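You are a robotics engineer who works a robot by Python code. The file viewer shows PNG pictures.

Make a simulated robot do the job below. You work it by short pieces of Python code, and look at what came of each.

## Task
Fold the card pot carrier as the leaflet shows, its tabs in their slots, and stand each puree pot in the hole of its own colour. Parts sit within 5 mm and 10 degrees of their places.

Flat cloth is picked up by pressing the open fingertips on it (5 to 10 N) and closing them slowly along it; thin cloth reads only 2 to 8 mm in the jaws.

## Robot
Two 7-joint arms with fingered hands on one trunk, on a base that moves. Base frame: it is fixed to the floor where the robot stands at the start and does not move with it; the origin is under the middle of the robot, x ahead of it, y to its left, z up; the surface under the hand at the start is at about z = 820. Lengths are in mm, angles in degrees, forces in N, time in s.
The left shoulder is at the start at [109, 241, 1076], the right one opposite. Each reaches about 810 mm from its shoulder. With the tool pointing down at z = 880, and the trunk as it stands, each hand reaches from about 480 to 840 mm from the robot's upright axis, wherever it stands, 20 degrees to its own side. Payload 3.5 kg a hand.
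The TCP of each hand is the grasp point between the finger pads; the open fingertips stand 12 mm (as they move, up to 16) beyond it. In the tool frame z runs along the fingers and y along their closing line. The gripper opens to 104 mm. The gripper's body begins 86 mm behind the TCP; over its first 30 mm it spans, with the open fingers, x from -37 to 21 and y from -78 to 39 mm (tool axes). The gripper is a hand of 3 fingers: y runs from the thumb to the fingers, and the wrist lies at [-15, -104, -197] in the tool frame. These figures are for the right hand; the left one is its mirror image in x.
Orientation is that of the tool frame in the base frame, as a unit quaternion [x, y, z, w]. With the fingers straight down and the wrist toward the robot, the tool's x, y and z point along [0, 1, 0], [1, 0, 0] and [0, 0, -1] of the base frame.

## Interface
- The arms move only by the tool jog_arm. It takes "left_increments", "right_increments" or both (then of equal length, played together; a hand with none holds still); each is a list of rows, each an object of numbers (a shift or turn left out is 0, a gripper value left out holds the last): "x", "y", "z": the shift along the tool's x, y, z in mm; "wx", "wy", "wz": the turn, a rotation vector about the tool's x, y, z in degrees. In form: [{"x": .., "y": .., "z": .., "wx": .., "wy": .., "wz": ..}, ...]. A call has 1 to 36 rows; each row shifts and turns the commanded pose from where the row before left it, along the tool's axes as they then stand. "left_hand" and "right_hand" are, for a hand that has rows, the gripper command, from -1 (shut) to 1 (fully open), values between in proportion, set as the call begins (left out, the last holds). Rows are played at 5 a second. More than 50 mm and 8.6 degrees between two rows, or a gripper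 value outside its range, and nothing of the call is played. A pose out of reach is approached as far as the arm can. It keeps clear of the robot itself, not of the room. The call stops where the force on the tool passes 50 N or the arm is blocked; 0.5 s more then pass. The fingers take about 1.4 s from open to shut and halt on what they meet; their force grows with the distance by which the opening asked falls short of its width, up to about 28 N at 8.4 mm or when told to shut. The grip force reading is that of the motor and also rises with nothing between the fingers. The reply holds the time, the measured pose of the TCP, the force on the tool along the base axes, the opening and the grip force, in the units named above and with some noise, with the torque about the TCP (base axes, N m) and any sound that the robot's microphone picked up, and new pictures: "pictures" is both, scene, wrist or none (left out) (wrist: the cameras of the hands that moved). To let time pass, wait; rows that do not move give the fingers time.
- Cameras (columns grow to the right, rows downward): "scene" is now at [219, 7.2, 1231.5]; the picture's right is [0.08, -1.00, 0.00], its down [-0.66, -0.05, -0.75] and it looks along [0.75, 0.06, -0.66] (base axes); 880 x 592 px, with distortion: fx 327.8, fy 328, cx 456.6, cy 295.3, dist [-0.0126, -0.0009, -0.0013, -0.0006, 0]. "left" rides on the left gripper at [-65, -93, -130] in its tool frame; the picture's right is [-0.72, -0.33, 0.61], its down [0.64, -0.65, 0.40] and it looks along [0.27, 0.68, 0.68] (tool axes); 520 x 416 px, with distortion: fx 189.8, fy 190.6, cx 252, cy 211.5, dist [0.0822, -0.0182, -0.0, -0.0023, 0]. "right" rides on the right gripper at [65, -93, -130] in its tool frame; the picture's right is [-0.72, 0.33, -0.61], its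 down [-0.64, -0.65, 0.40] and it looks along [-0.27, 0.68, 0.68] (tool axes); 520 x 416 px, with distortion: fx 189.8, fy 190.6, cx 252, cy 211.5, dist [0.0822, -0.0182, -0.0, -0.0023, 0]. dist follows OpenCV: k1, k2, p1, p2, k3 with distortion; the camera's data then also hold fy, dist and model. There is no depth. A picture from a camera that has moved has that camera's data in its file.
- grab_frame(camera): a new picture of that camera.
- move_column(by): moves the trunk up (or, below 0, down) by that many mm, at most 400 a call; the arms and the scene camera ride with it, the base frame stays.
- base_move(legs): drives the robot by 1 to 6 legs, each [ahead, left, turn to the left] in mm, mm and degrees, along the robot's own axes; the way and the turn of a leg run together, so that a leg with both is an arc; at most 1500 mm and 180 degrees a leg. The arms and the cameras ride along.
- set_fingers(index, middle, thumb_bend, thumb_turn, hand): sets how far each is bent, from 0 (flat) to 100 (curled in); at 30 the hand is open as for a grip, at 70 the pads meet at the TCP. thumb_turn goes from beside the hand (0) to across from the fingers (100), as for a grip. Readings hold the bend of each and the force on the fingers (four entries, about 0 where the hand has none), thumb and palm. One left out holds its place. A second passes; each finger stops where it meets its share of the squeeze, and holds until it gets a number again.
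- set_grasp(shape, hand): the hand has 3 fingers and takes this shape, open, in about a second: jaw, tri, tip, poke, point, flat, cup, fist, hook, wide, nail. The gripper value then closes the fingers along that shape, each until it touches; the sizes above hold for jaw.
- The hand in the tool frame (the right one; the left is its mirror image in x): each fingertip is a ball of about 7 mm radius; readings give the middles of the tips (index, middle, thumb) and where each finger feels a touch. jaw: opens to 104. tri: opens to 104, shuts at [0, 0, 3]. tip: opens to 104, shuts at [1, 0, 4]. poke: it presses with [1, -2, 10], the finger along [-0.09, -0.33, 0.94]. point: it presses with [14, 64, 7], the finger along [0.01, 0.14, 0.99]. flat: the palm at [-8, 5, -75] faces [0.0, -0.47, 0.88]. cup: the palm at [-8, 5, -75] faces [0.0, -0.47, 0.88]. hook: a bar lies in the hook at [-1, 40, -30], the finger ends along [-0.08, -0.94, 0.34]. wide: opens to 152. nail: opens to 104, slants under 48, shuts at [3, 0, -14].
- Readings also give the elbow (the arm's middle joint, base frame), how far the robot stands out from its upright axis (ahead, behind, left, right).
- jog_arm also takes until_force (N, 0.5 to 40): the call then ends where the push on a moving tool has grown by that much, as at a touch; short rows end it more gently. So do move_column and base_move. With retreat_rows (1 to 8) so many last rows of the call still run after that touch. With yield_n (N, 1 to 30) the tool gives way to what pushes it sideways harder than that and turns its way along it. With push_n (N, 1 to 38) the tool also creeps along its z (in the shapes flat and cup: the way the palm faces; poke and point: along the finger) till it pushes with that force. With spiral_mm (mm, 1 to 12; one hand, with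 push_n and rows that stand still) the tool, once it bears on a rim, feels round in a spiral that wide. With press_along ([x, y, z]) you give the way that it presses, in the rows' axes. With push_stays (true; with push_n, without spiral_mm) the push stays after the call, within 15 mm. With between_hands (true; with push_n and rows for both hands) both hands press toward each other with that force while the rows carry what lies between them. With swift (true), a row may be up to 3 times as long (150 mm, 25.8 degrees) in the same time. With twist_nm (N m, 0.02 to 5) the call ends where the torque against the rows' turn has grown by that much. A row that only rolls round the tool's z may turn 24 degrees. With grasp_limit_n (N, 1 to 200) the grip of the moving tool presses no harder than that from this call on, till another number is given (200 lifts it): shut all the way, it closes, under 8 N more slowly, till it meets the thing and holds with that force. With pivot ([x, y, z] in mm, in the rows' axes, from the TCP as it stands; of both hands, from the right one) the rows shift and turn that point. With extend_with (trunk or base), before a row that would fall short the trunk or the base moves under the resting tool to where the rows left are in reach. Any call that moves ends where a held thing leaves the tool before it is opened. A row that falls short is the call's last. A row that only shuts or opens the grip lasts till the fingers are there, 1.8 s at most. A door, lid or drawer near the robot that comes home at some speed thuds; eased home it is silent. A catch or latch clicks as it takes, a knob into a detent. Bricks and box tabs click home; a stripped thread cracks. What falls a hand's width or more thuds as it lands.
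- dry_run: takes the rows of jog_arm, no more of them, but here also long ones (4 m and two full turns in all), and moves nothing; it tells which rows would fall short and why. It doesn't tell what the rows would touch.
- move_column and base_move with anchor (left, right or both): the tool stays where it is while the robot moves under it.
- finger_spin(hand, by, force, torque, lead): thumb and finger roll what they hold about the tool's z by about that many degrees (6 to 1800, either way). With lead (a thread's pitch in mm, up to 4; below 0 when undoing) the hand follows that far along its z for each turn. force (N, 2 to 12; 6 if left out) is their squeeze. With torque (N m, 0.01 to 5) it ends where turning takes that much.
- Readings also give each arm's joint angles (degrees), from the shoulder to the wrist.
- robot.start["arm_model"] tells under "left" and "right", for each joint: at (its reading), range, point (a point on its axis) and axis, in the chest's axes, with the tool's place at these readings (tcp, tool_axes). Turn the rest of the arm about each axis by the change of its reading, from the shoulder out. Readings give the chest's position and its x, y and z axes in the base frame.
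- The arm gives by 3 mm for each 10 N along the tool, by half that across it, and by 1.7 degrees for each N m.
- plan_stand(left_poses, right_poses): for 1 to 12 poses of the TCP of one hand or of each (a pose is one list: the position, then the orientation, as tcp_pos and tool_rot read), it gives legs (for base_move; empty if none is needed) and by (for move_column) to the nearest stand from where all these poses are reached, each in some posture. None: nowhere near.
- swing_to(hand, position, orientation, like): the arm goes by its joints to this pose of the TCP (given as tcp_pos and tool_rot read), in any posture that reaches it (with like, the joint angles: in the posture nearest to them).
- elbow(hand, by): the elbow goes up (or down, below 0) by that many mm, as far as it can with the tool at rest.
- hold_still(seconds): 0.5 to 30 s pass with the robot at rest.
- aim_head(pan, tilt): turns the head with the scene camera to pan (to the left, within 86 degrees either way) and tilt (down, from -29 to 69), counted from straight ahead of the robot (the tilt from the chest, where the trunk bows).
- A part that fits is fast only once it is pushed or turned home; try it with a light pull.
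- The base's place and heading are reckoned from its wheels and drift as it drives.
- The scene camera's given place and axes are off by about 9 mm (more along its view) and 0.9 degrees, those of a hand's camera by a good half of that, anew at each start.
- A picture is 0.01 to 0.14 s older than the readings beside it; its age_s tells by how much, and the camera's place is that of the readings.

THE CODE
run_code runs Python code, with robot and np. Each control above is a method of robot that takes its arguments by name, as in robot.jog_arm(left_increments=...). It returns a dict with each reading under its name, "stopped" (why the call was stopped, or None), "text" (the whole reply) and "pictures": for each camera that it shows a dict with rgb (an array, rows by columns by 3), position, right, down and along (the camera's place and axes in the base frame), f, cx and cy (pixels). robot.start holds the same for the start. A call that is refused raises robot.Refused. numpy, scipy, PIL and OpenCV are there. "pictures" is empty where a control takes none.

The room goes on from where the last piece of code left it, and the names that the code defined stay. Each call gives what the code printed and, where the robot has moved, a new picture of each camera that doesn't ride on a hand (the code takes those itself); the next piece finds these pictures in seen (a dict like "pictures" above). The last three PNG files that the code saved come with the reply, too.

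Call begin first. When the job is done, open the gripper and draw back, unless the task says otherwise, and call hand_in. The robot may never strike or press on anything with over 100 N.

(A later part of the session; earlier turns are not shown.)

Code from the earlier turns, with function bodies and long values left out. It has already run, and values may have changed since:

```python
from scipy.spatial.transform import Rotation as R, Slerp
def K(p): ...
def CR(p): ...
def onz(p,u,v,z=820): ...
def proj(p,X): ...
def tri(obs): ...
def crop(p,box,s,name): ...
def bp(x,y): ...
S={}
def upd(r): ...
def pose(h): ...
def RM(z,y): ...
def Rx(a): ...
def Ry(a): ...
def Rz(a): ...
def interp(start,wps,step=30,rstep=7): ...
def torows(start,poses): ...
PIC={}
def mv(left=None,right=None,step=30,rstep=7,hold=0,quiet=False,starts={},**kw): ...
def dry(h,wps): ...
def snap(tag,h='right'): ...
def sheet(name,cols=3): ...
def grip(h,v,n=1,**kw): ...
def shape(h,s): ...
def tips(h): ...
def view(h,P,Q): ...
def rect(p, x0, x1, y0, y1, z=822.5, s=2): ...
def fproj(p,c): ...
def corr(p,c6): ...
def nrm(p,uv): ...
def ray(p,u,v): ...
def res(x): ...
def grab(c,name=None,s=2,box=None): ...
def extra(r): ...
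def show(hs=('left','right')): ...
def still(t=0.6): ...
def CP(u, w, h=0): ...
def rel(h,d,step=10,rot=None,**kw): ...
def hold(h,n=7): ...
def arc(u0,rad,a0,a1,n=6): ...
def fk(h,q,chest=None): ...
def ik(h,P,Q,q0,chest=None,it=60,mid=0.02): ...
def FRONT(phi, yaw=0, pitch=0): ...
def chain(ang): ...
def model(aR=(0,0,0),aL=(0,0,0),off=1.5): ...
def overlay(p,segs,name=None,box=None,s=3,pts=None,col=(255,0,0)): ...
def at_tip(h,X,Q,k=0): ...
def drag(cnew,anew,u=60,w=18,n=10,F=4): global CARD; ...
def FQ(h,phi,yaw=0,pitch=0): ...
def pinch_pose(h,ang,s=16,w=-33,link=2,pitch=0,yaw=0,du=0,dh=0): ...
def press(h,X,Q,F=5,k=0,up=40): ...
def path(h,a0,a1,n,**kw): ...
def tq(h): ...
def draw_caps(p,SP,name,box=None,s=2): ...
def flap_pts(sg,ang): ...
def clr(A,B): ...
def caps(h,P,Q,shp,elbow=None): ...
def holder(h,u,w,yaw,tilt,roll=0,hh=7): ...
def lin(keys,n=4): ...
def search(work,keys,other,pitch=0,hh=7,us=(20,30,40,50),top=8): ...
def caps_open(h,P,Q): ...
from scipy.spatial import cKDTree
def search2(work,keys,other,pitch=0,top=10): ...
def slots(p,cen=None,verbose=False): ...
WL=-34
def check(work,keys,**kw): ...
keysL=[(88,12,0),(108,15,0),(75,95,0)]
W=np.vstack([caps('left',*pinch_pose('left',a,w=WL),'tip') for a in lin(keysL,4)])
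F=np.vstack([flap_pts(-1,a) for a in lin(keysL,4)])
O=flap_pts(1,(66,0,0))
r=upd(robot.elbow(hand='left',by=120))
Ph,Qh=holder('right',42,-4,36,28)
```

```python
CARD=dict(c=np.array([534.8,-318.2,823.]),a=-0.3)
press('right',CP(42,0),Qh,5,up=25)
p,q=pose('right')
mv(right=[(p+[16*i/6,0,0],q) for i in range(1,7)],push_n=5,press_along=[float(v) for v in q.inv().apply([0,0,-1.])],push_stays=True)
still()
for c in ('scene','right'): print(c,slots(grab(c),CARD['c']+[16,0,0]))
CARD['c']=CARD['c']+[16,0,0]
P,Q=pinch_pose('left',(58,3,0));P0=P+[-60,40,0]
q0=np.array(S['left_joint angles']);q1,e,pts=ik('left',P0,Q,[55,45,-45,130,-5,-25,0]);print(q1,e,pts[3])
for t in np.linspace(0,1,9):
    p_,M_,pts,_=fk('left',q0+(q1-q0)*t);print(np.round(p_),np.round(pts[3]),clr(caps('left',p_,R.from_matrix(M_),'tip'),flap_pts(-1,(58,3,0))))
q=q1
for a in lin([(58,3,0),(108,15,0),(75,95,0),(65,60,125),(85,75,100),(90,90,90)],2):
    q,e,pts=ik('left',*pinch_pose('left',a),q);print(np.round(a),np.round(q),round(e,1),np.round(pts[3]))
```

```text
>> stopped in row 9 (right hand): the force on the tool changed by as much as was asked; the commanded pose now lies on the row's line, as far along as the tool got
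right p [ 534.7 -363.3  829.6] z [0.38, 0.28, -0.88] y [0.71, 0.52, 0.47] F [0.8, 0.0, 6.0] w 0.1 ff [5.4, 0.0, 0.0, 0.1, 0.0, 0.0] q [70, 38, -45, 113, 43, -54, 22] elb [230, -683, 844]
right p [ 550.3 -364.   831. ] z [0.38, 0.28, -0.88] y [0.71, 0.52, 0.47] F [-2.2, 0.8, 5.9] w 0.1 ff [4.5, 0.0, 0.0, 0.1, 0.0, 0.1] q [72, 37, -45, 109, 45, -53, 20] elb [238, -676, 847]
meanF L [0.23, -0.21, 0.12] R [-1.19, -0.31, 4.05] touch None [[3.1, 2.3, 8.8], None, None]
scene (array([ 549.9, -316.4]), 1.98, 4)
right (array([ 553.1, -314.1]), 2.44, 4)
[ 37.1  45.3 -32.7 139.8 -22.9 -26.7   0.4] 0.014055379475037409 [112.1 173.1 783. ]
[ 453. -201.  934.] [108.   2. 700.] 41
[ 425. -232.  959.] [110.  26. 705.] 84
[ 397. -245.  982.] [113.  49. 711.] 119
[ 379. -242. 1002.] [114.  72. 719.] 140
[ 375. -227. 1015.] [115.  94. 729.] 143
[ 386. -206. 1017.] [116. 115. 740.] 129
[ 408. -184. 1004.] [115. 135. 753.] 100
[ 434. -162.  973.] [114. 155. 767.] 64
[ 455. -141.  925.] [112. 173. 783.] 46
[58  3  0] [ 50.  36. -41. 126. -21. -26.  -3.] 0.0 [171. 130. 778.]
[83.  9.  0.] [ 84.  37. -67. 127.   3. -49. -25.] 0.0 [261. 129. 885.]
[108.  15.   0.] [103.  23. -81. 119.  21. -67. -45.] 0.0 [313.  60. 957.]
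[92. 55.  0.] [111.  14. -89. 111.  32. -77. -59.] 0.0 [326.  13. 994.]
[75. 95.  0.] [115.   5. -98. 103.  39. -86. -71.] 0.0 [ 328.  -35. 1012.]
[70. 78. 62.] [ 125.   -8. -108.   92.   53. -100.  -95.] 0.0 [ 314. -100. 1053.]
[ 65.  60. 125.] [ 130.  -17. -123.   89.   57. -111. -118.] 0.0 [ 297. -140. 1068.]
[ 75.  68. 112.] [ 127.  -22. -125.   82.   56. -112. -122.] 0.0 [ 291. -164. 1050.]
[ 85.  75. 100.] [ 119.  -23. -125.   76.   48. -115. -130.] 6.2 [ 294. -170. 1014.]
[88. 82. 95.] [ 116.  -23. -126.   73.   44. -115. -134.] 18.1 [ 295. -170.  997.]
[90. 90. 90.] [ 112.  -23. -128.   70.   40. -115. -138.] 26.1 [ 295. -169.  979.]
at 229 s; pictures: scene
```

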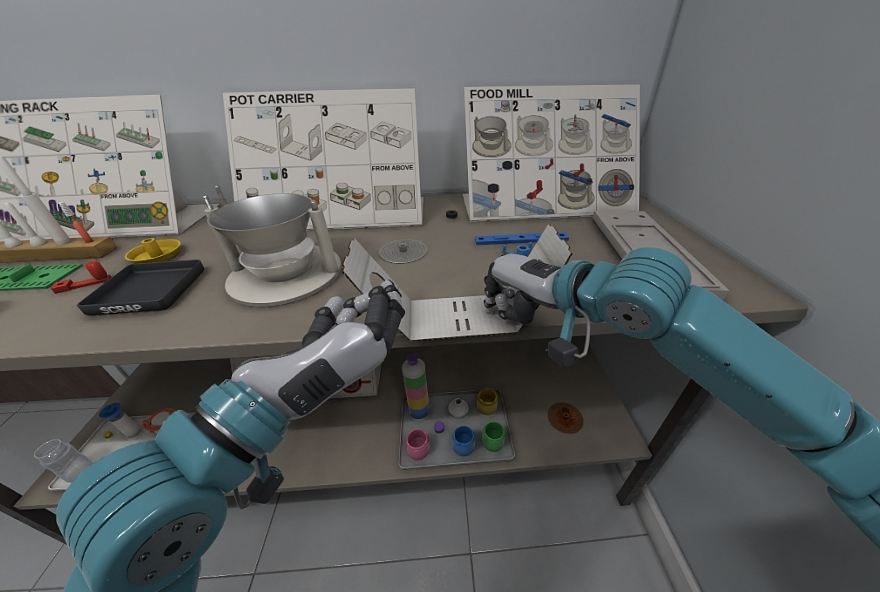

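```python
CARD=dict(c=np.array([550.5,-316,823.]),a=2.0)
r=upd(robot.swing_to(hand='left',position=P0.tolist(),orientation=Q.as_quat().tolist(),like=q1.tolist())); extra(r); show()
P,Q=pinch_pose('left',(58,3,0))
mv(left=[(P+[-30,0,0],Q)],step=15,hold=1)
keysL=[(58,3,0),(110,15,0),(75,95,0)]
check('left',keysL)
dry('left',[pinch_pose('left',a) for a in lin(keysL,3)])
for c in ('scene','right','left'): print(c,slots(grab(c)))
overlay(PIC['scene'],model((66,0,0),(58,3,0)),'a.png',(320,200,600,380),5);overlay(PIC['left'],model((66,0,0),(58,3,0)),'b.png',None,2.5)
```

```text
left p [ 455.2 -140.5  925.7] z [1.0, -0.0, 0.0] y [-0.0, -0.88, 0.48] F [-0.2, -0.8, 0.1] w 44.9 ff [0.1, 0.1, 0.0, 0.0, 0.0, 0.0] q [72, 62, -74, 140, -48, -44, 40] elb [163, 222, 890]
right p [ 549.6 -362.5  830.5] z [0.38, 0.28, -0.88] y [0.71, 0.52, 0.47] F [-0.8, -0.2, 5.7] w 0.1 ff [5.7, 0.1, 0.0, 0.1, 0.0, 0.0] q [72, 37, -45, 108, 45, -53, 20] elb [238, -674, 848]
left p [ 478.1 -181.3  925. ] z [1.0, 0.03, -0.01] y [0.03, -0.88, 0.48] F [-0.1, 0.6, -0.4] w 44.9 ff [0.0, 0.0, 0.0, 0.1, 0.0, 0.1] q [76, 50, -76, 135, -42, -49, 30] elb [209, 181, 870]
[([58, 3, 0], 140, 113), ([75, 7, 0], 103, 113), ([93, 11, 0], 65, 86), ([110, 15, 0], 30, 39), ([98, 42, 0], 28, 21), ([87, 68, 0], 27, 16), ([75, 95, 0], 24, 16)]
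every row is in reach
left fingertips at the last pose, as now bent (base frame): [[519.0, -321.0, 840.0], [468.0, -325.0, 875.0], [517.0, -310.0, 900.0]]
scene (array([ 549.7, -316.6]), 1.9, 4)
right (array([ 553.2, -314.2]), 2.3, 4)
left None
at 234 s; pictures: scene, a.png, b.png
```

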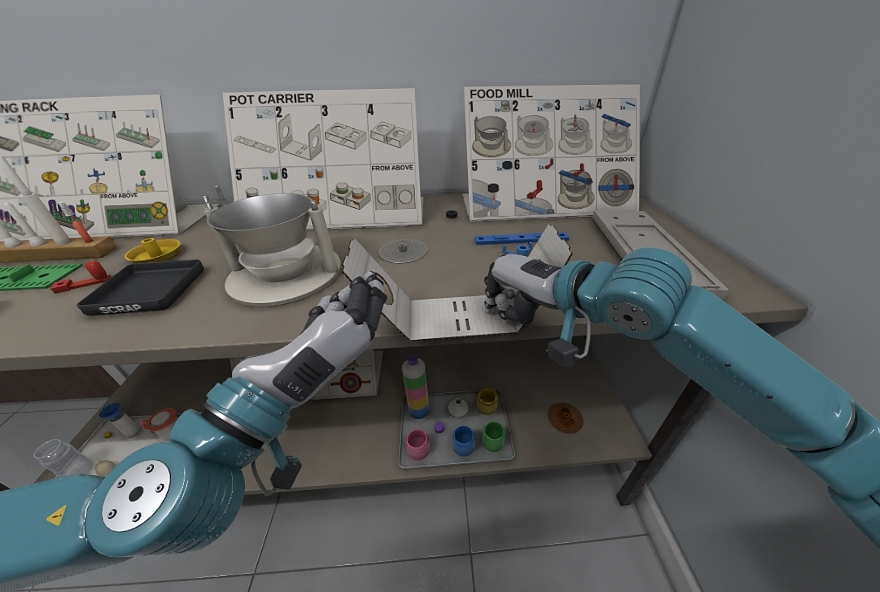

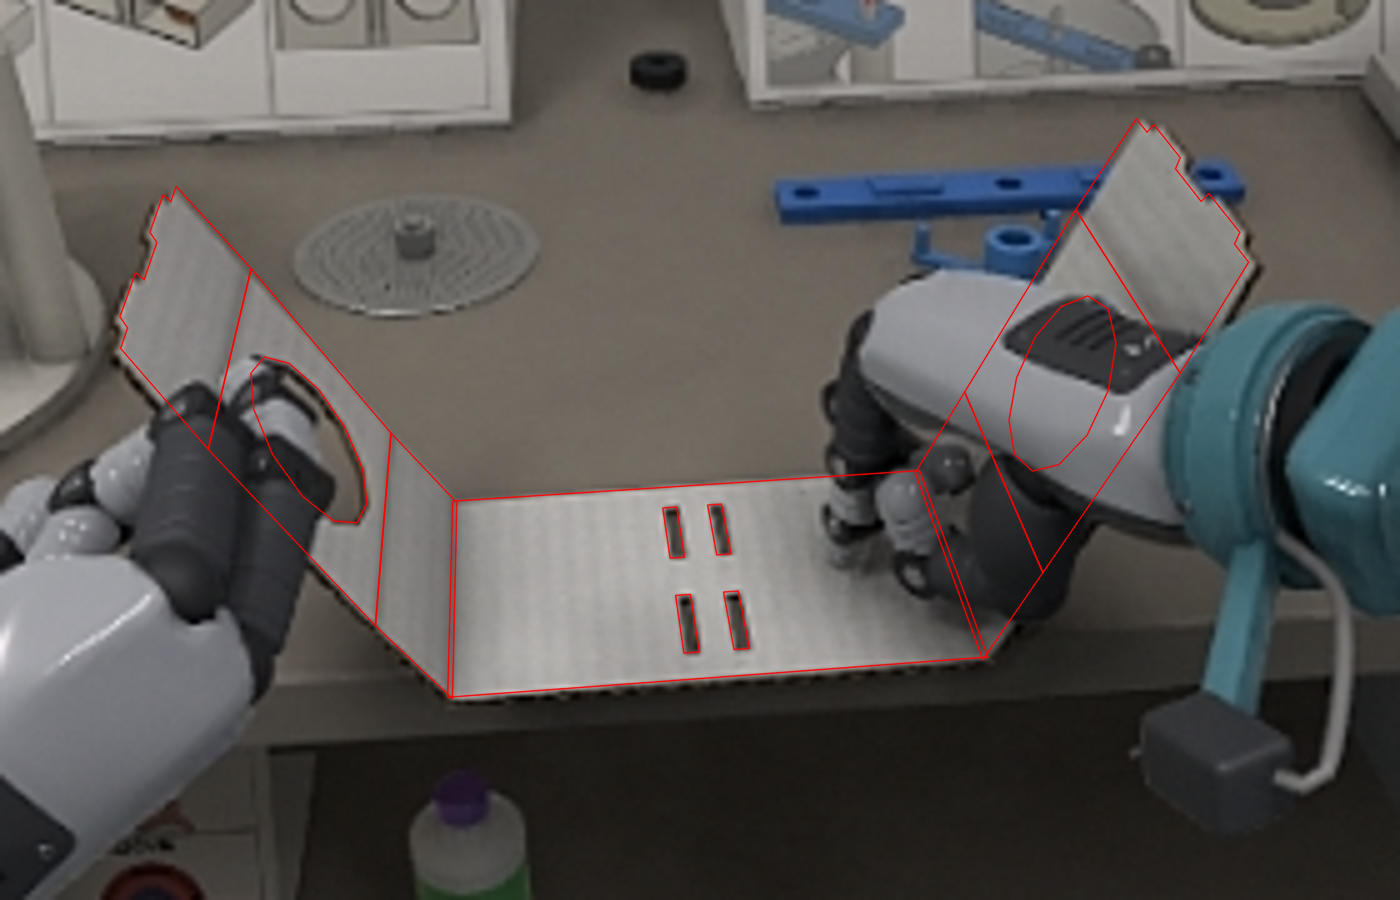

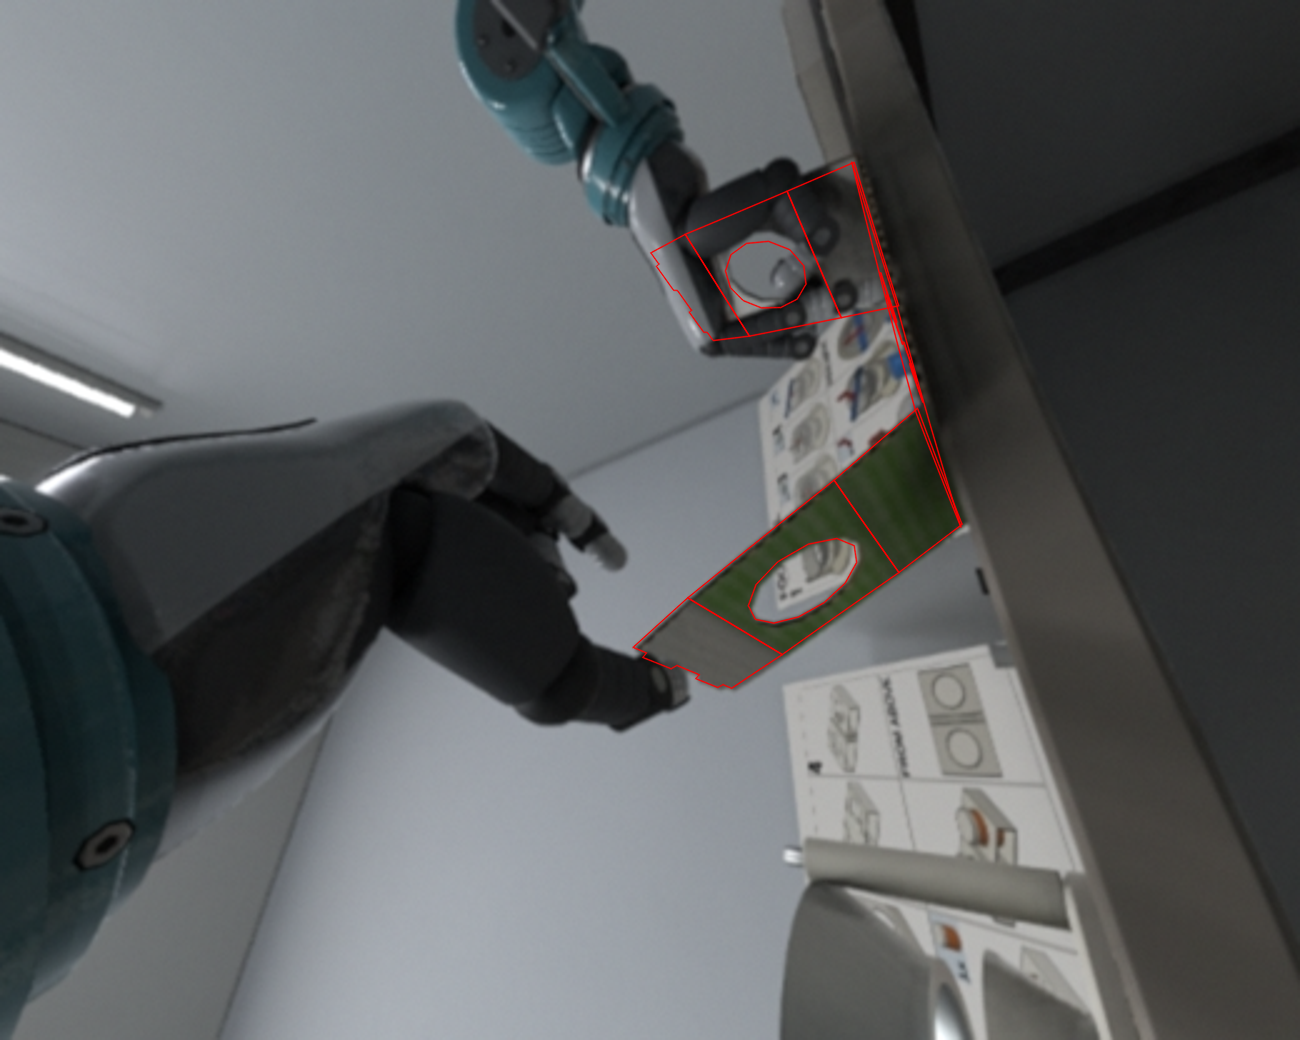

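```python
mv(left=[(P,Q)],step=6,hold=1)
grip('left',-1,n=9,grasp_limit_n=12); show('left'); print(tips('left'))
mv(left=path('left',(58,3,0),(104,15,0),12)); still()
mv(left=path('left',(104,15,0),(85,60,0),9)); still()
mv(left=path('left',(85,60,0),(82,92,0),8)); still()
for c in ('scene','right','left'): print(c,slots(grab(c)))
overlay(PIC['right'],model((66,0,0),(82,92,0)),'a.png',None,2.5);overlay(PIC['left'],model((66,0,0),(82,92,0)),'b.png',None,2.5)
```

```text
left p [ 511.1 -178.9  924.7] z [1.0, 0.04, 0.0] y [0.03, -0.87, 0.49] F [-0.5, 0.4, -1.0] w 44.9 ff [0.1, 0.0, 0.0, 0.0, 0.0, 0.0] q [77, 48, -75, 128, -43, -45, 35] elb [216, 176, 873]
left p [ 511.2 -178.8  924.8] z [1.0, 0.03, 0.0] y [0.03, -0.87, 0.49] F [0.6, 1.1, 0.1] w 0.1 ff [11.1, 0.1, 0.1, 0.0, 11.0, 0.1] q [77, 48, -75, 128, -43, -45, 35] elb [217, 176, 876]
[[ 515.3 -182.6  924.6]
 [ 452.3 -174.1  930.9]
 [ 514.3 -171.3  920.5]]
left p [ 511.  -290.7  929.1] z [1.0, 0.03, 0.0] y [0.03, -0.87, -0.49] F [1.4, -0.5, 1.7] w 0.1 ff [10.4, 0.0, 0.0, 0.1, 11.0, 0.0] q [119, 24, -98, 120, 20, -64, -24] elb [311, 64, 1024]
meanF L [0.92, -0.25, 2.27] R [-0.29, 0.42, 4.67] touch [[-2.2, 0.4, 3.7], None, [-1.1, -3.2, 2.0]] [[1.2, 0.2, 7.8], None, None]
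left p [ 513.3 -305.5  902.8] z [1.0, 0.04, -0.0] y [0.02, -0.57, -0.82] F [-2.2, -1.8, 1.6] w 0.1 ff [10.7, 0.0, 0.0, 0.0, 11.6, 0.1] q [128, 12, -105, 112, 38, -69, -42] elb [316, 4, 1072]
meanF L [-0.83, -1.63, 1.73] R [-0.45, 0.57, 4.09] touch [[-2.4, -0.2, 4.2], None, [-0.8, -3.2, 2.7]] [[2.4, 0.7, 8.5], None, None]
left p [ 516.3 -322.6  865.9] z [1.0, 0.03, 0.0] y [0.01, -0.11, -0.99] F [-0.9, -1.4, 0.2] w 0.1 ff [11.0, 0.0, 0.0, 0.0, 11.6, 0.0] q [129, -3, -111, 99, 51, -78, -62] elb [316, -74, 1078]
meanF L [0.01, -0.49, 1.22] R [0.06, 0.03, 5.93] touch [[-2.1, -0.2, 3.6], None, [-1.4, -3.6, 2.9]] [[2.2, 2.1, 7.7], None, None]
scene None
right (array([ 555.8, -311.2]), 2.0, 2)
left (array([ 548.1, -314.1]), 2.0, 2)
at 249 s; pictures: scene, a.png, b.png
```

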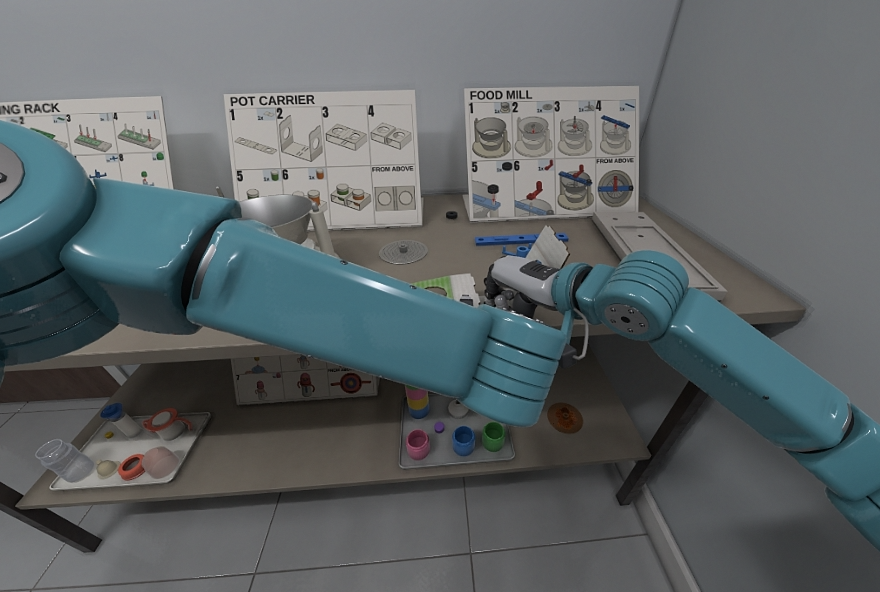

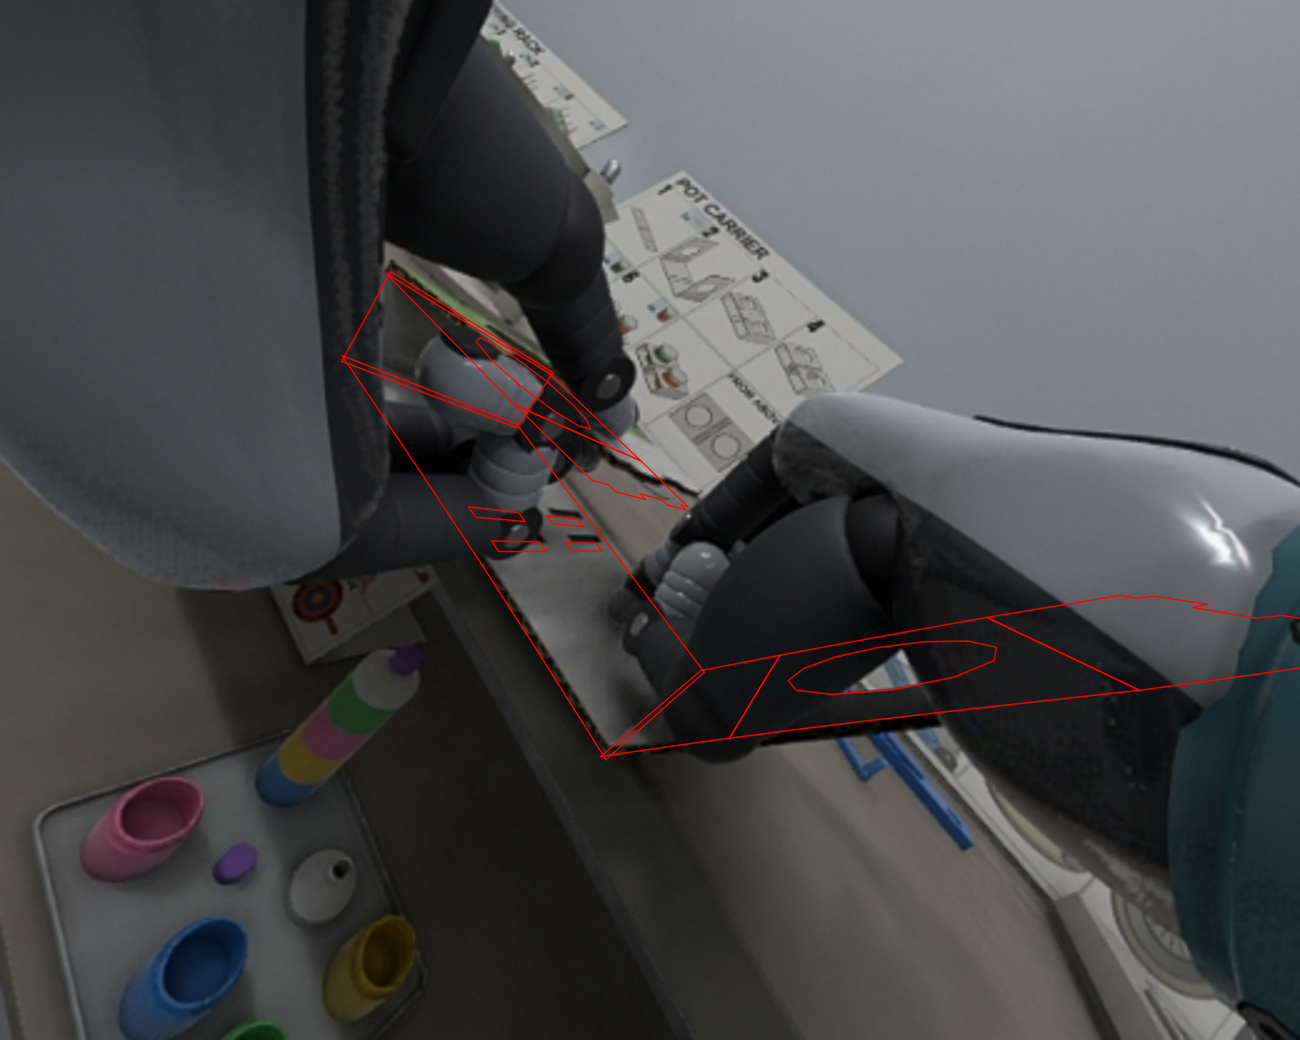

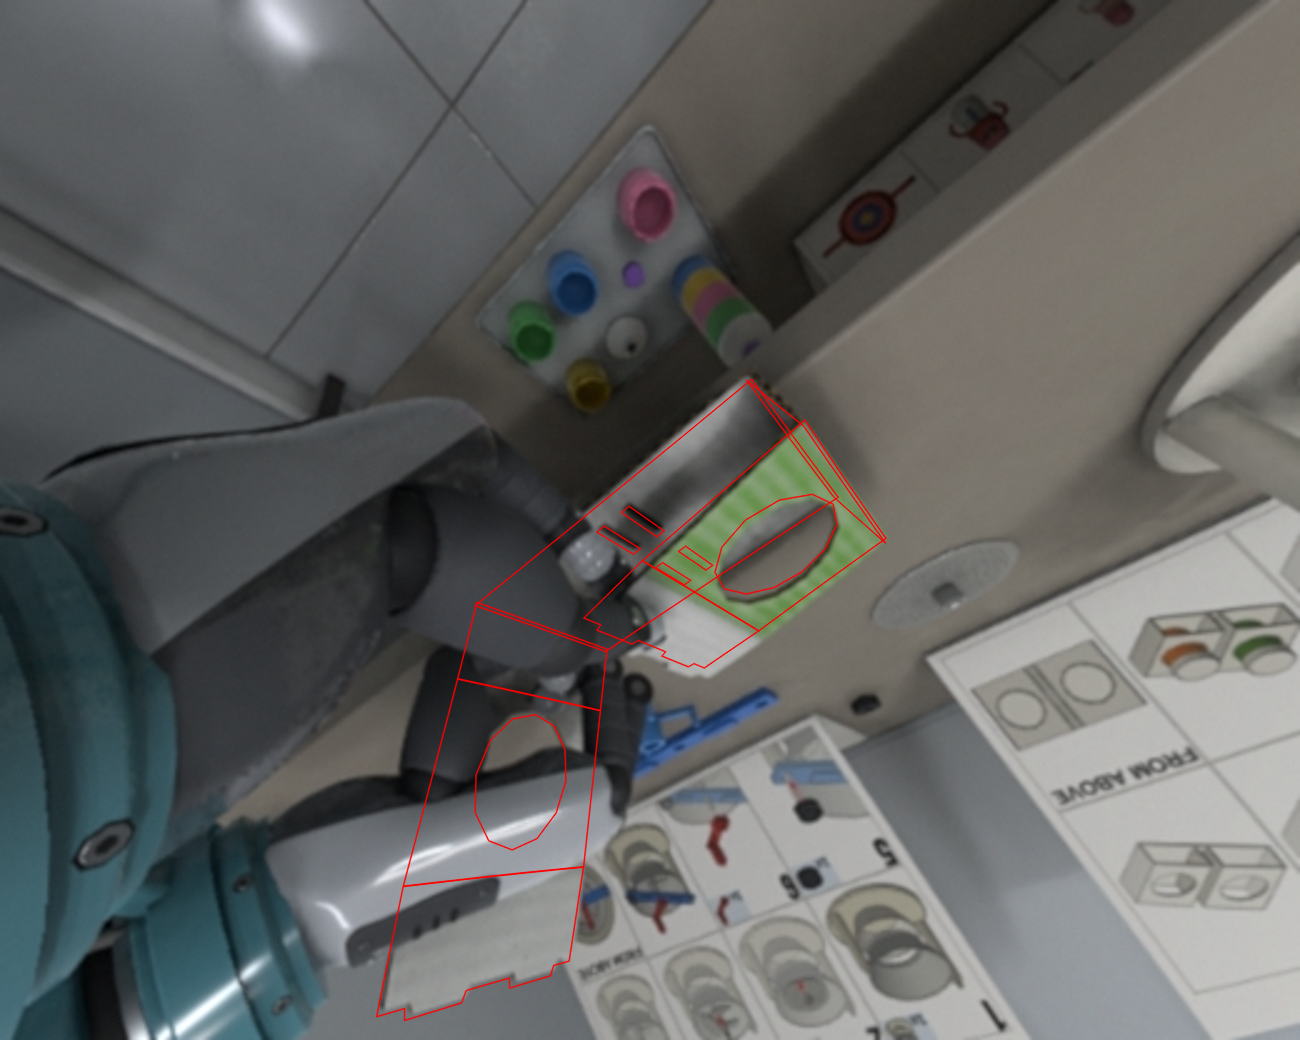

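```python
keysR=[(66,0,0),(110,15,0),(62,112,0),(65,60,122),(85,75,100),(90,90,90)]
W=np.vstack([caps('right',*pinch_pose('right',a),'tip') for a in lin(keysR,3)]);F=np.vstack([flap_pts(1,a) for a in lin(keysR,3)])
W15=np.vstack([caps('right',*pinch_pose('right',a,pitch=15),'tip') for a in lin(keysR,3)])
res_=[]
for u in (32,42,50):
 for w in (-15,0,20,35):
  for yaw in (10,25,36,50,65):
   for tilt in (5,20,30,38):
    Hh=caps('left',*holder('left',u,w,yaw,tilt),'poke')
    o=[clr(Hh,flap_pts(-1,a)) for a in [(74,62,0),(74,30,0),(64,28,0)]]
    res_.append((u,w,yaw,tilt,clr(Hh[::2],W[::2]),clr(Hh[::2],W15[::2]),clr(Hh[::2],F[::2]),*o))
res_.sort(key=lambda t:-min(t[4]-8,t[6]-3,t[9]+5))
for r_ in res_[:10]: print(r_)
print()
res_.sort(key=lambda t:-min(t[5]-8,t[6]-3,t[9]+5))
for r_ in res_[:10]: print(r_)
```

```text
(42, -15, 25, 5, 8, 10, 1, -13, -13, -10)
(42, 0, 10, 5, 3, -7, 5, -16, -14, -8)
(50, -15, 10, 5, 3, 4, 13, -8, -13, -5)
(50, -15, 50, 30, 28, 21, 29, -9, -14, -11)
(50, 0, 10, 5, 7, -3, 13, -10, -14, -11)
(32, -15, 50, 20, 11, 11, 4, -12, -15, -12)
(32, -15, 50, 30, 11, 9, 12, -8, -12, -12)
(32, 0, 65, 38, 32, 27, 18, -7, -13, -12)
(32, 20, 36, 30, 14, 26, 10, -16, -17, -12)
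(42, -15, 50, 5, 13, 12, -4, -13, -16, -12)

(42, -15, 25, 20, -18, 10, 11, -9, -15, -7)
(42, -15, 25, 38, -31, 5, 21, -7, -15, -5)
(50, -15, 10, 5, 3, 4, 13, -8, -13, -5)
(32, -15, 36, 30, -10, 4, 9, -9, -13, -8)
(42, -15, 25, 5, 8, 10, 1, -13, -13, -10)
(32, 35, 10, 5, 0, 3, -2, -17, -24, -10)
(32, -15, 36, 20, -1, 9, 3, -14, -13, -10)
(32, 0, 25, 20, -11, 3, 2, -14, -13, -6)
(32, 0, 25, 30, -21, 3, 7, -10, -12, -5)
(50, -15, 50, 30, 28, 21, 29, -9, -14, -11)
at 249 s; pictures: none, as the robot has not moved
```

```python
def low(h,u,w,yaw,pit,roll,hh=7):
    sg=1 if h=='right' else -1
    Q=Rz(CARD['a']+sg*yaw)*Ry(pit)*Rx(-sg*roll)*RM([1,0,0],[0,0,1]);return CP(sg*u,w,hh)-Q.apply([0,59,4]),Q
tW=cKDTree(W[:,:3]);tF=cKDTree(F[:,:3]);O=flap_pts(-1,(74,62,0));tO=cKDTree(O[:,:3])
def tabclr(Hh,skip=0): # clearance to table slab + card base
    X=Hh[:,:3];dx=np.maximum(504-X[:,0],0);dz=np.maximum(np.maximum(X[:,2]-823,790-X[:,2]),0)
    return np.hypot(dx,dz)-Hh[:,3]
res_=[]
for u in (30,40,50):
 for w in (-25,-18):
  for yaw in (15,25,35,45,55):
   for pit in (25,32,40,50,60):
    for roll in (-20,0,15,30,45):
     P_,Q_=low('left',u,w,yaw,pit,roll);Hh=caps_open('left',P_,Q_)
     tip=P_+Q_.apply([0,59,4]);far=np.linalg.norm(Hh[:,:3]-tip,axis=1)>22
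     cT=tabclr(Hh[far]).min()
     cF=(tF.query(Hh[:,:3])[0]-Hh[:,3]).min()-1.5;cO=(tO.query(Hh[:,:3])[0]-Hh[:,3]).min()-1.5
     if min(cF,cO,cT)<0: continue
     cW=min(clr(Hh[::2],W[::2]),clr(Hh[-1:],W))
     res_.append((u,w,yaw,pit,roll,cW,round(cF),round(cO),round(cT)))
res_.sort(key=lambda t:-min(t[5]-15,t[6]-3,t[7]+2,t[8]+6))
for r_ in res_[:14]: print(r_, np.round(ik('left',*low('left',*r_[:5]),[30,30,-30,120,0,0,0],it=100)[0]))
```

```text
(50, -25, 25, 25, 15, 10, 41, 1, 3) [ 28.  14. -30. 111.   1. -10.   2.]
(50, -25, 35, 25, 0, 5, 41, 0, 2) [ 28.  14. -29. 110.   8.  -7.   8.]
(40, -25, 25, 25, 15, 1, 34, 0, 3) [ 29.  13. -30. 111.   0. -10.   1.]
(50, -25, 15, 25, 30, 1, 41, 2, 5) [ 30.  16. -31. 115.  -5. -17.  -4.]
(30, -25, 35, 25, 0, -2, 28, 5, 1) [ 29.  10. -30. 108.   7.  -8.   7.]
(50, -25, 15, 32, 30, -4, 39, 1, 8) [ 34.  19. -34. 119.  -2. -30.  -1.]
(50, -25, 25, 32, 15, -7, 41, 1, 5) [ 31.  17. -31. 117.   3. -23.   4.]
(30, -25, 25, 25, 15, -8, 27, 6, 3) [ 29.  11. -31. 110.  -1. -11.   0.]
(40, -25, 15, 25, 30, -8, 33, 3, 5) [ 30.  14. -32. 114.  -6. -18.  -5.]
(40, -25, 25, 32, 15, -10, 33, 1, 5) [ 31.  15. -32. 116.   2. -23.   4.]
(40, -25, 15, 32, 30, -12, 31, 3, 8) [ 34.  17. -34. 119.  -3. -30.  -1.]
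(30, -25, 25, 32, 15, -16, 25, 7, 5) [ 31.  13. -32. 115.   1. -24.   3.]
(50, -25, 25, 25, 0, -16, 41, 4, 7) [ 20.  -1. -24. 111.  -2.  -9.   1.]
(30, -25, 15, 25, 30, -18, 26, 7, 5) [ 30.  12. -32. 113.  -7. -18.  -5.]
at 249 s; pictures: none, as the robot has not moved
```

```python
mv(left=path('left',(82,92,0),(70,58,0),8)); still()
grip('left',-0.1,n=6); rel('left',[-45,0,0],step=10,hold=1)
p,q=pose('left'); mv(left=[([470,-200,930],FQ('left',90))])
for c in ('scene','right','left'): print(c,slots(grab(c)))
overlay(PIC['scene'],model((66,0,0),(70,58,0)),'a.png',(320,200,600,380),5);overlay(PIC['left'],model((66,0,0),(70,58,0)),'b.png',None,2.5)
```

```text
left p [ 509.8 -277.4  922.5] z [1.0, 0.04, -0.0] y [0.03, -0.79, -0.61] F [0.3, -0.3, -1.0] w 0.1 ff [10.8, 0.0, 0.1, 0.1, 10.7, 0.0] q [120, 24, -99, 121, 25, -66, -31] elb [312, 65, 1041]
meanF L [0.26, -0.17, 0.29] R [-1.32, 1.23, 5.43] touch [[-1.8, -0.3, 4.0], None, [-0.7, -3.1, 2.3]] [[1.8, 0.9, 8.7], None, None]
left p [ 465.4 -279.2  921.9] z [1.0, 0.04, -0.0] y [0.03, -0.79, -0.61] F [0.5, 0.7, -0.7] w 45.0 ff [0.1, 0.1, 0.1, 0.0, 0.1, 0.1] q [122, 23, -99, 129, 25, -74, -27] elb [309, 58, 1043]
left p [ 470.1 -199.9  928.2] z [1.0, 0.03, -0.0] y [0.03, -1.0, -0.0] F [-0.5, -0.9, 0.5] w 45.0 ff [0.1, 0.0, 0.0, 0.1, 0.0, 0.0] q [101, 48, -91, 139, -10, -56, 1] elb [246, 177, 953]
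scene (array([ 548.8, -315. ]), 4.39, 4)
right (array([ 553. , -311.6]), 4.61, 4)
left None
at 257 s; pictures: scene, a.png, b.png
```

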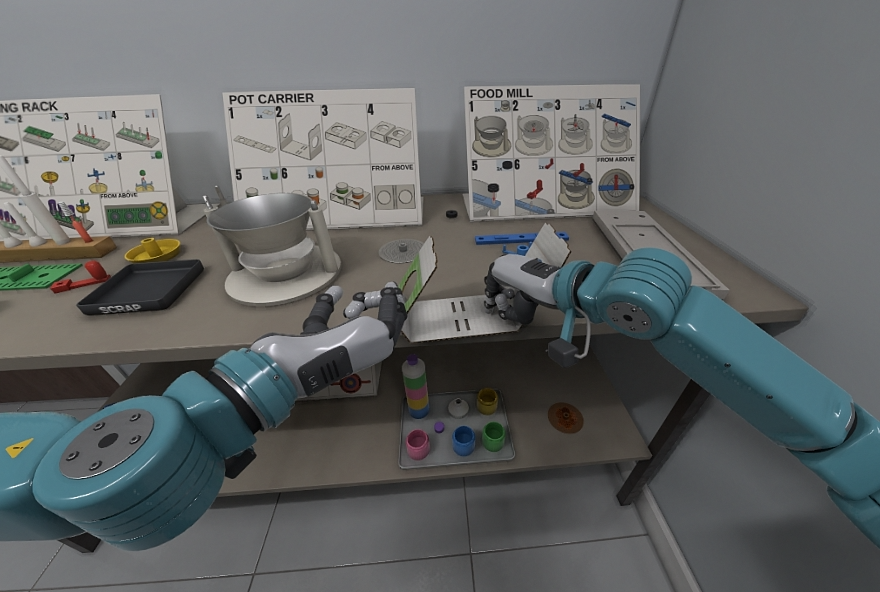

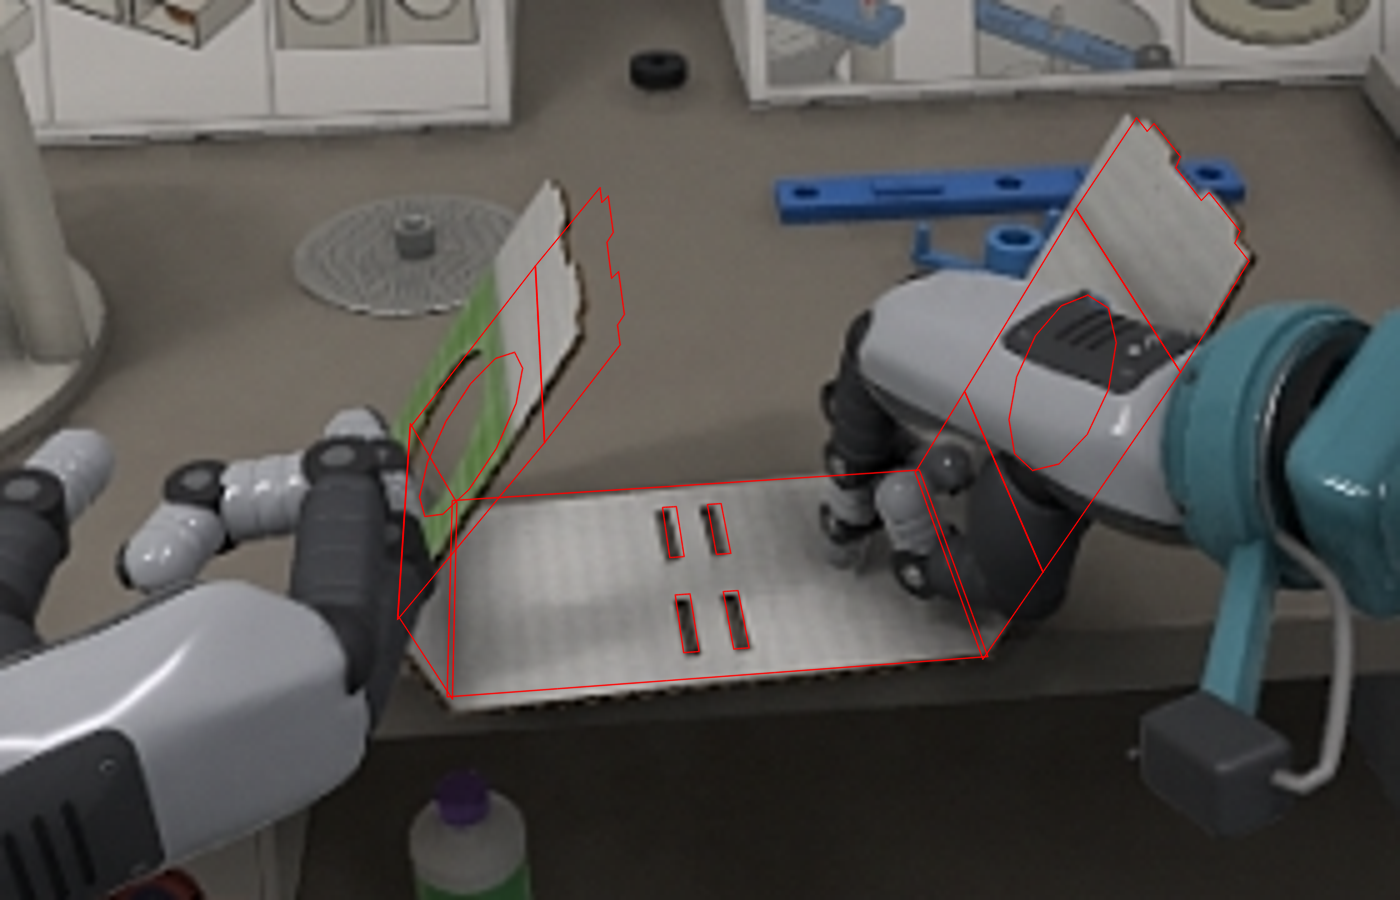

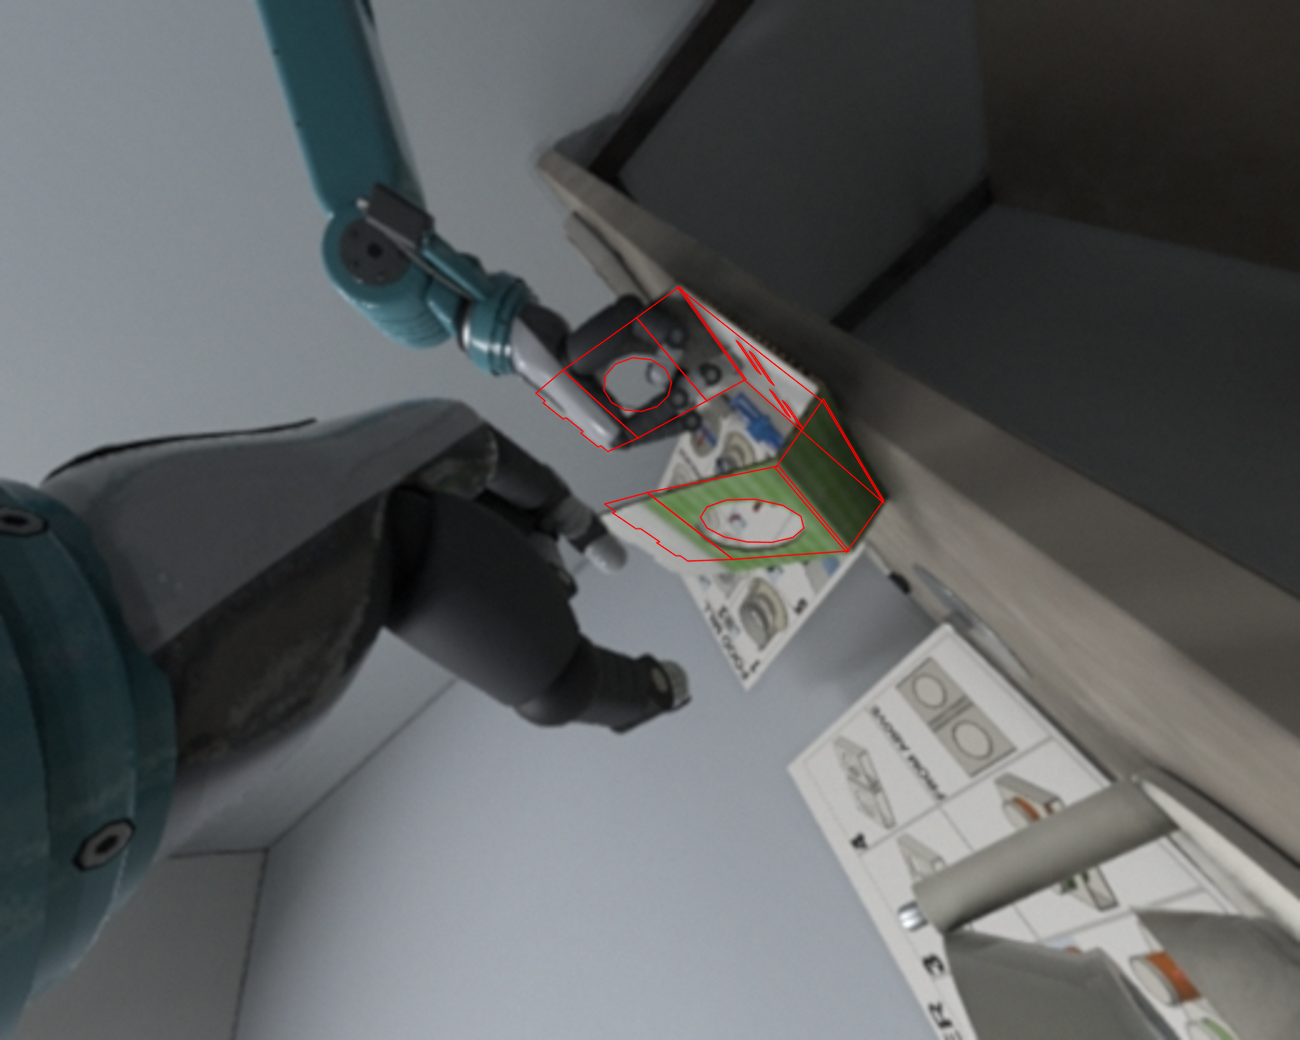

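```python
def dragby(h,d,n=6,F=5):
    p,q=pose(h)
    mv(**{h:[(p+np.array(d)*i/n,q) for i in range(1,n+1)]},push_n=F,press_along=[float(v) for v in q.inv().apply([0,0,-1.])],push_stays=True)
dragby('right',[14,0,0])
CARD=dict(c=np.array([563,-315,823.]),a=4.4)
s_=slots(grab('scene'));print(s_,slots(grab('right')))
CARD=dict(c=np.array([*s_[0],823.]),a=s_[1])
grip('left',1,n=6);print(S['left_fingertips'])
O=flap_pts(-1,(68,52,0));tO=cKDTree(O[:,:3])
keysR=[(66,0,0),(108,15,0),(62,30,0),(62,112,0),(65,60,122),(85,75,100),(90,90,90)]
F=np.vstack([flap_pts(1,a) for a in lin(keysR,3)]);tF=cKDTree(F[:,:3])
def tabclr(Hh):
    X=Hh[:,:3];dx=np.maximum(514-X[:,0],0);dz=np.maximum(np.maximum(X[:,2]-823,790-X[:,2]),0)
    return np.hypot(dx,dz)-Hh[:,3]
for pt in (0,12):
  W=np.vstack([caps('right',*pinch_pose('right',a,pitch=pt),'tip') for a in lin(keysR,3)]);res_=[]
  for u in (40,50):
   for w in (-30,-24):
    for yaw in (15,25,35,45):
     for pit in (22,28,35):
      for roll in (0,15,30,45):
        P_,Q_=low('left',u,w,yaw,pit,roll);Hh=caps_open('left',P_,Q_)
        tip=P_+Q_.apply([0,59,4]);far=np.linalg.norm(Hh[:,:3]-tip,axis=1)>22
        cT=tabclr(Hh[far]).min()
        cF=(tF.query(Hh[:,:3])[0]-Hh[:,3]).min()-1.5;cO=(tO.query(Hh[:,:3])[0]-Hh[:,3]).min()-1.5
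        if min(cF,cO,cT)<0: continue
        res_.append((u,w,yaw,pit,roll,min(clr(Hh[::2],W[::2]),clr(Hh[-1:],W)),round(cF),round(cO),round(cT)))
  res_.sort(key=lambda t:-min(t[5]-15,t[6]-3,t[7]+2,t[8]+6));print(pt)
  for r_ in res_[:7]: print(r_)
```

```text
right p [ 564.5 -363.1  829.9] z [0.38, 0.28, -0.88] y [0.71, 0.52, 0.47] F [0.3, -0.5, 5.6] w 0.1 ff [4.7, 0.0, 0.1, 0.0, 0.0, 0.2] q [73, 36, -45, 105, 46, -52, 18] elb [243, -668, 850]
(array([ 563.7, -315.1]), 3.93, 4) (array([ 564.7, -313.9]), 4.08, 4)
[[0.2, 53.6, 3.4], [8.5, -4.3, -47.4], [-0.2, -59.9, 1.9]]
0
(50, -30, 15, 22, 45, 21, 41, 3, 6)
(50, -30, 35, 22, 15, 32, 41, 3, 2)
(50, -30, 45, 22, 0, 25, 41, 3, 0)
(50, -30, 15, 28, 45, 21, 41, 2, 7)
(50, -30, 25, 22, 30, 28, 41, 2, 4)
(50, -30, 25, 28, 30, 27, 41, 2, 6)
(50, -30, 35, 28, 15, 22, 41, 2, 3)
12
(40, -30, 15, 22, 30, 23, 34, 7, 6)
(40, -30, 15, 28, 30, 23, 33, 8, 7)
(50, -30, 15, 22, 30, 33, 41, 6, 6)
(50, -30, 15, 28, 30, 33, 41, 6, 8)
(40, -30, 25, 28, 15, 22, 34, 5, 8)
(50, -30, 25, 22, 15, 36, 41, 5, 6)
(50, -30, 25, 28, 15, 28, 41, 5, 8)
at 266 s; pictures: scene
```

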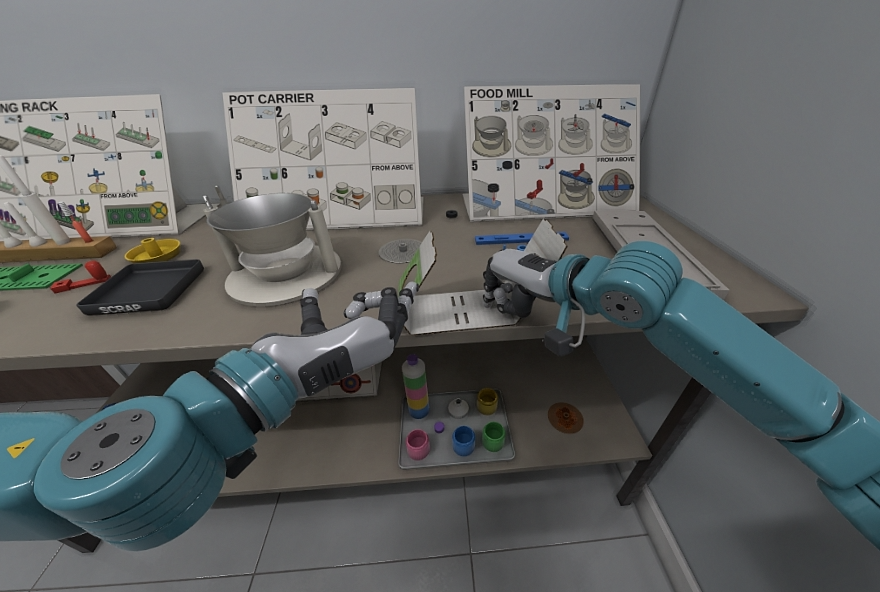

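```python
_,Qlow=low('left',48,-30,25,28,30)
still();print(S['left_fingertips'])
X=CP(-48,-30,0)
wp=[at_tip('left',X+[-50,15,45],Qlow),at_tip('left',X+[-35,12,20],Qlow)]
st=pose('left')
print([ (round(tabclr(Hh).min()),clr(Hh,O)) for P_,Q_ in interp(st,wp,30,10) for Hh in [caps_open('left',P_,Q_)]])
r=dry('left',wp+[at_tip('left',X+[0,0,7],Qlow)])
if 'every row' in r['text']:
    mv(left=wp); mv(left=[at_tip('left',X+[0,0,15],Qlow)],step=5,until_force=4); print(tips('left'),X)
grab('scene');grab('right')
overlay(PIC['scene'],model((66,0,0),(68,52,0)),'a.png',(320,200,600,400),5,pts=tips('left'));overlay(PIC['right'],model((66,0,0),(68,52,0)),'b.png',None,2.5,pts=tips('left'))
```

```text
meanF L [-0.2, 0.36, -0.05] R [0.25, 0.02, 5.12] touch None [[2.0, 1.2, 8.1], None, None]
[[0.2, 53.6, 3.4], [8.5, -4.3, -47.4], [-0.2, -59.9, 1.9]]
[(85, 30), (66, 30), (51, 29), (42, 29), (41, 28), (45, 26), (49, 25), (21, 22)]
every row is in reach
left fingertips at the last pose, as now bent (base frame): [[532.0, -271.0, 831.0], [483.0, -213.0, 814.0], [507.0, -200.0, 745.0]]
left p [ 484.  -224.3  802.1] z [0.83, -0.32, -0.47] y [0.2, -0.61, 0.77] F [-1.1, 0.0, -0.8] w 94.0 ff [0.1, 0.0, 0.0, 0.0, 0.1, 0.0] q [60, 45, -67, 122, -40, -30, 64] elb [182, 163, 817]
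left p [ 515.1 -236.   800.8] z [0.82, -0.32, -0.47] y [0.2, -0.62, 0.76] F [0.3, 0.2, -0.9] w 94.0 ff [0.0, 0.0, 0.1, 0.0, 0.0, 0.1] q [64, 41, -68, 114, -39, -26, 66] elb [204, 149, 822]
[[ 528.6 -269.9  840.2]
 [ 479.9 -211.9  823.7]
 [ 504.7 -199.9  754.1]] [ 530.5 -269.3  823. ]
at 275 s; pictures: scene, a.png, b.png
```

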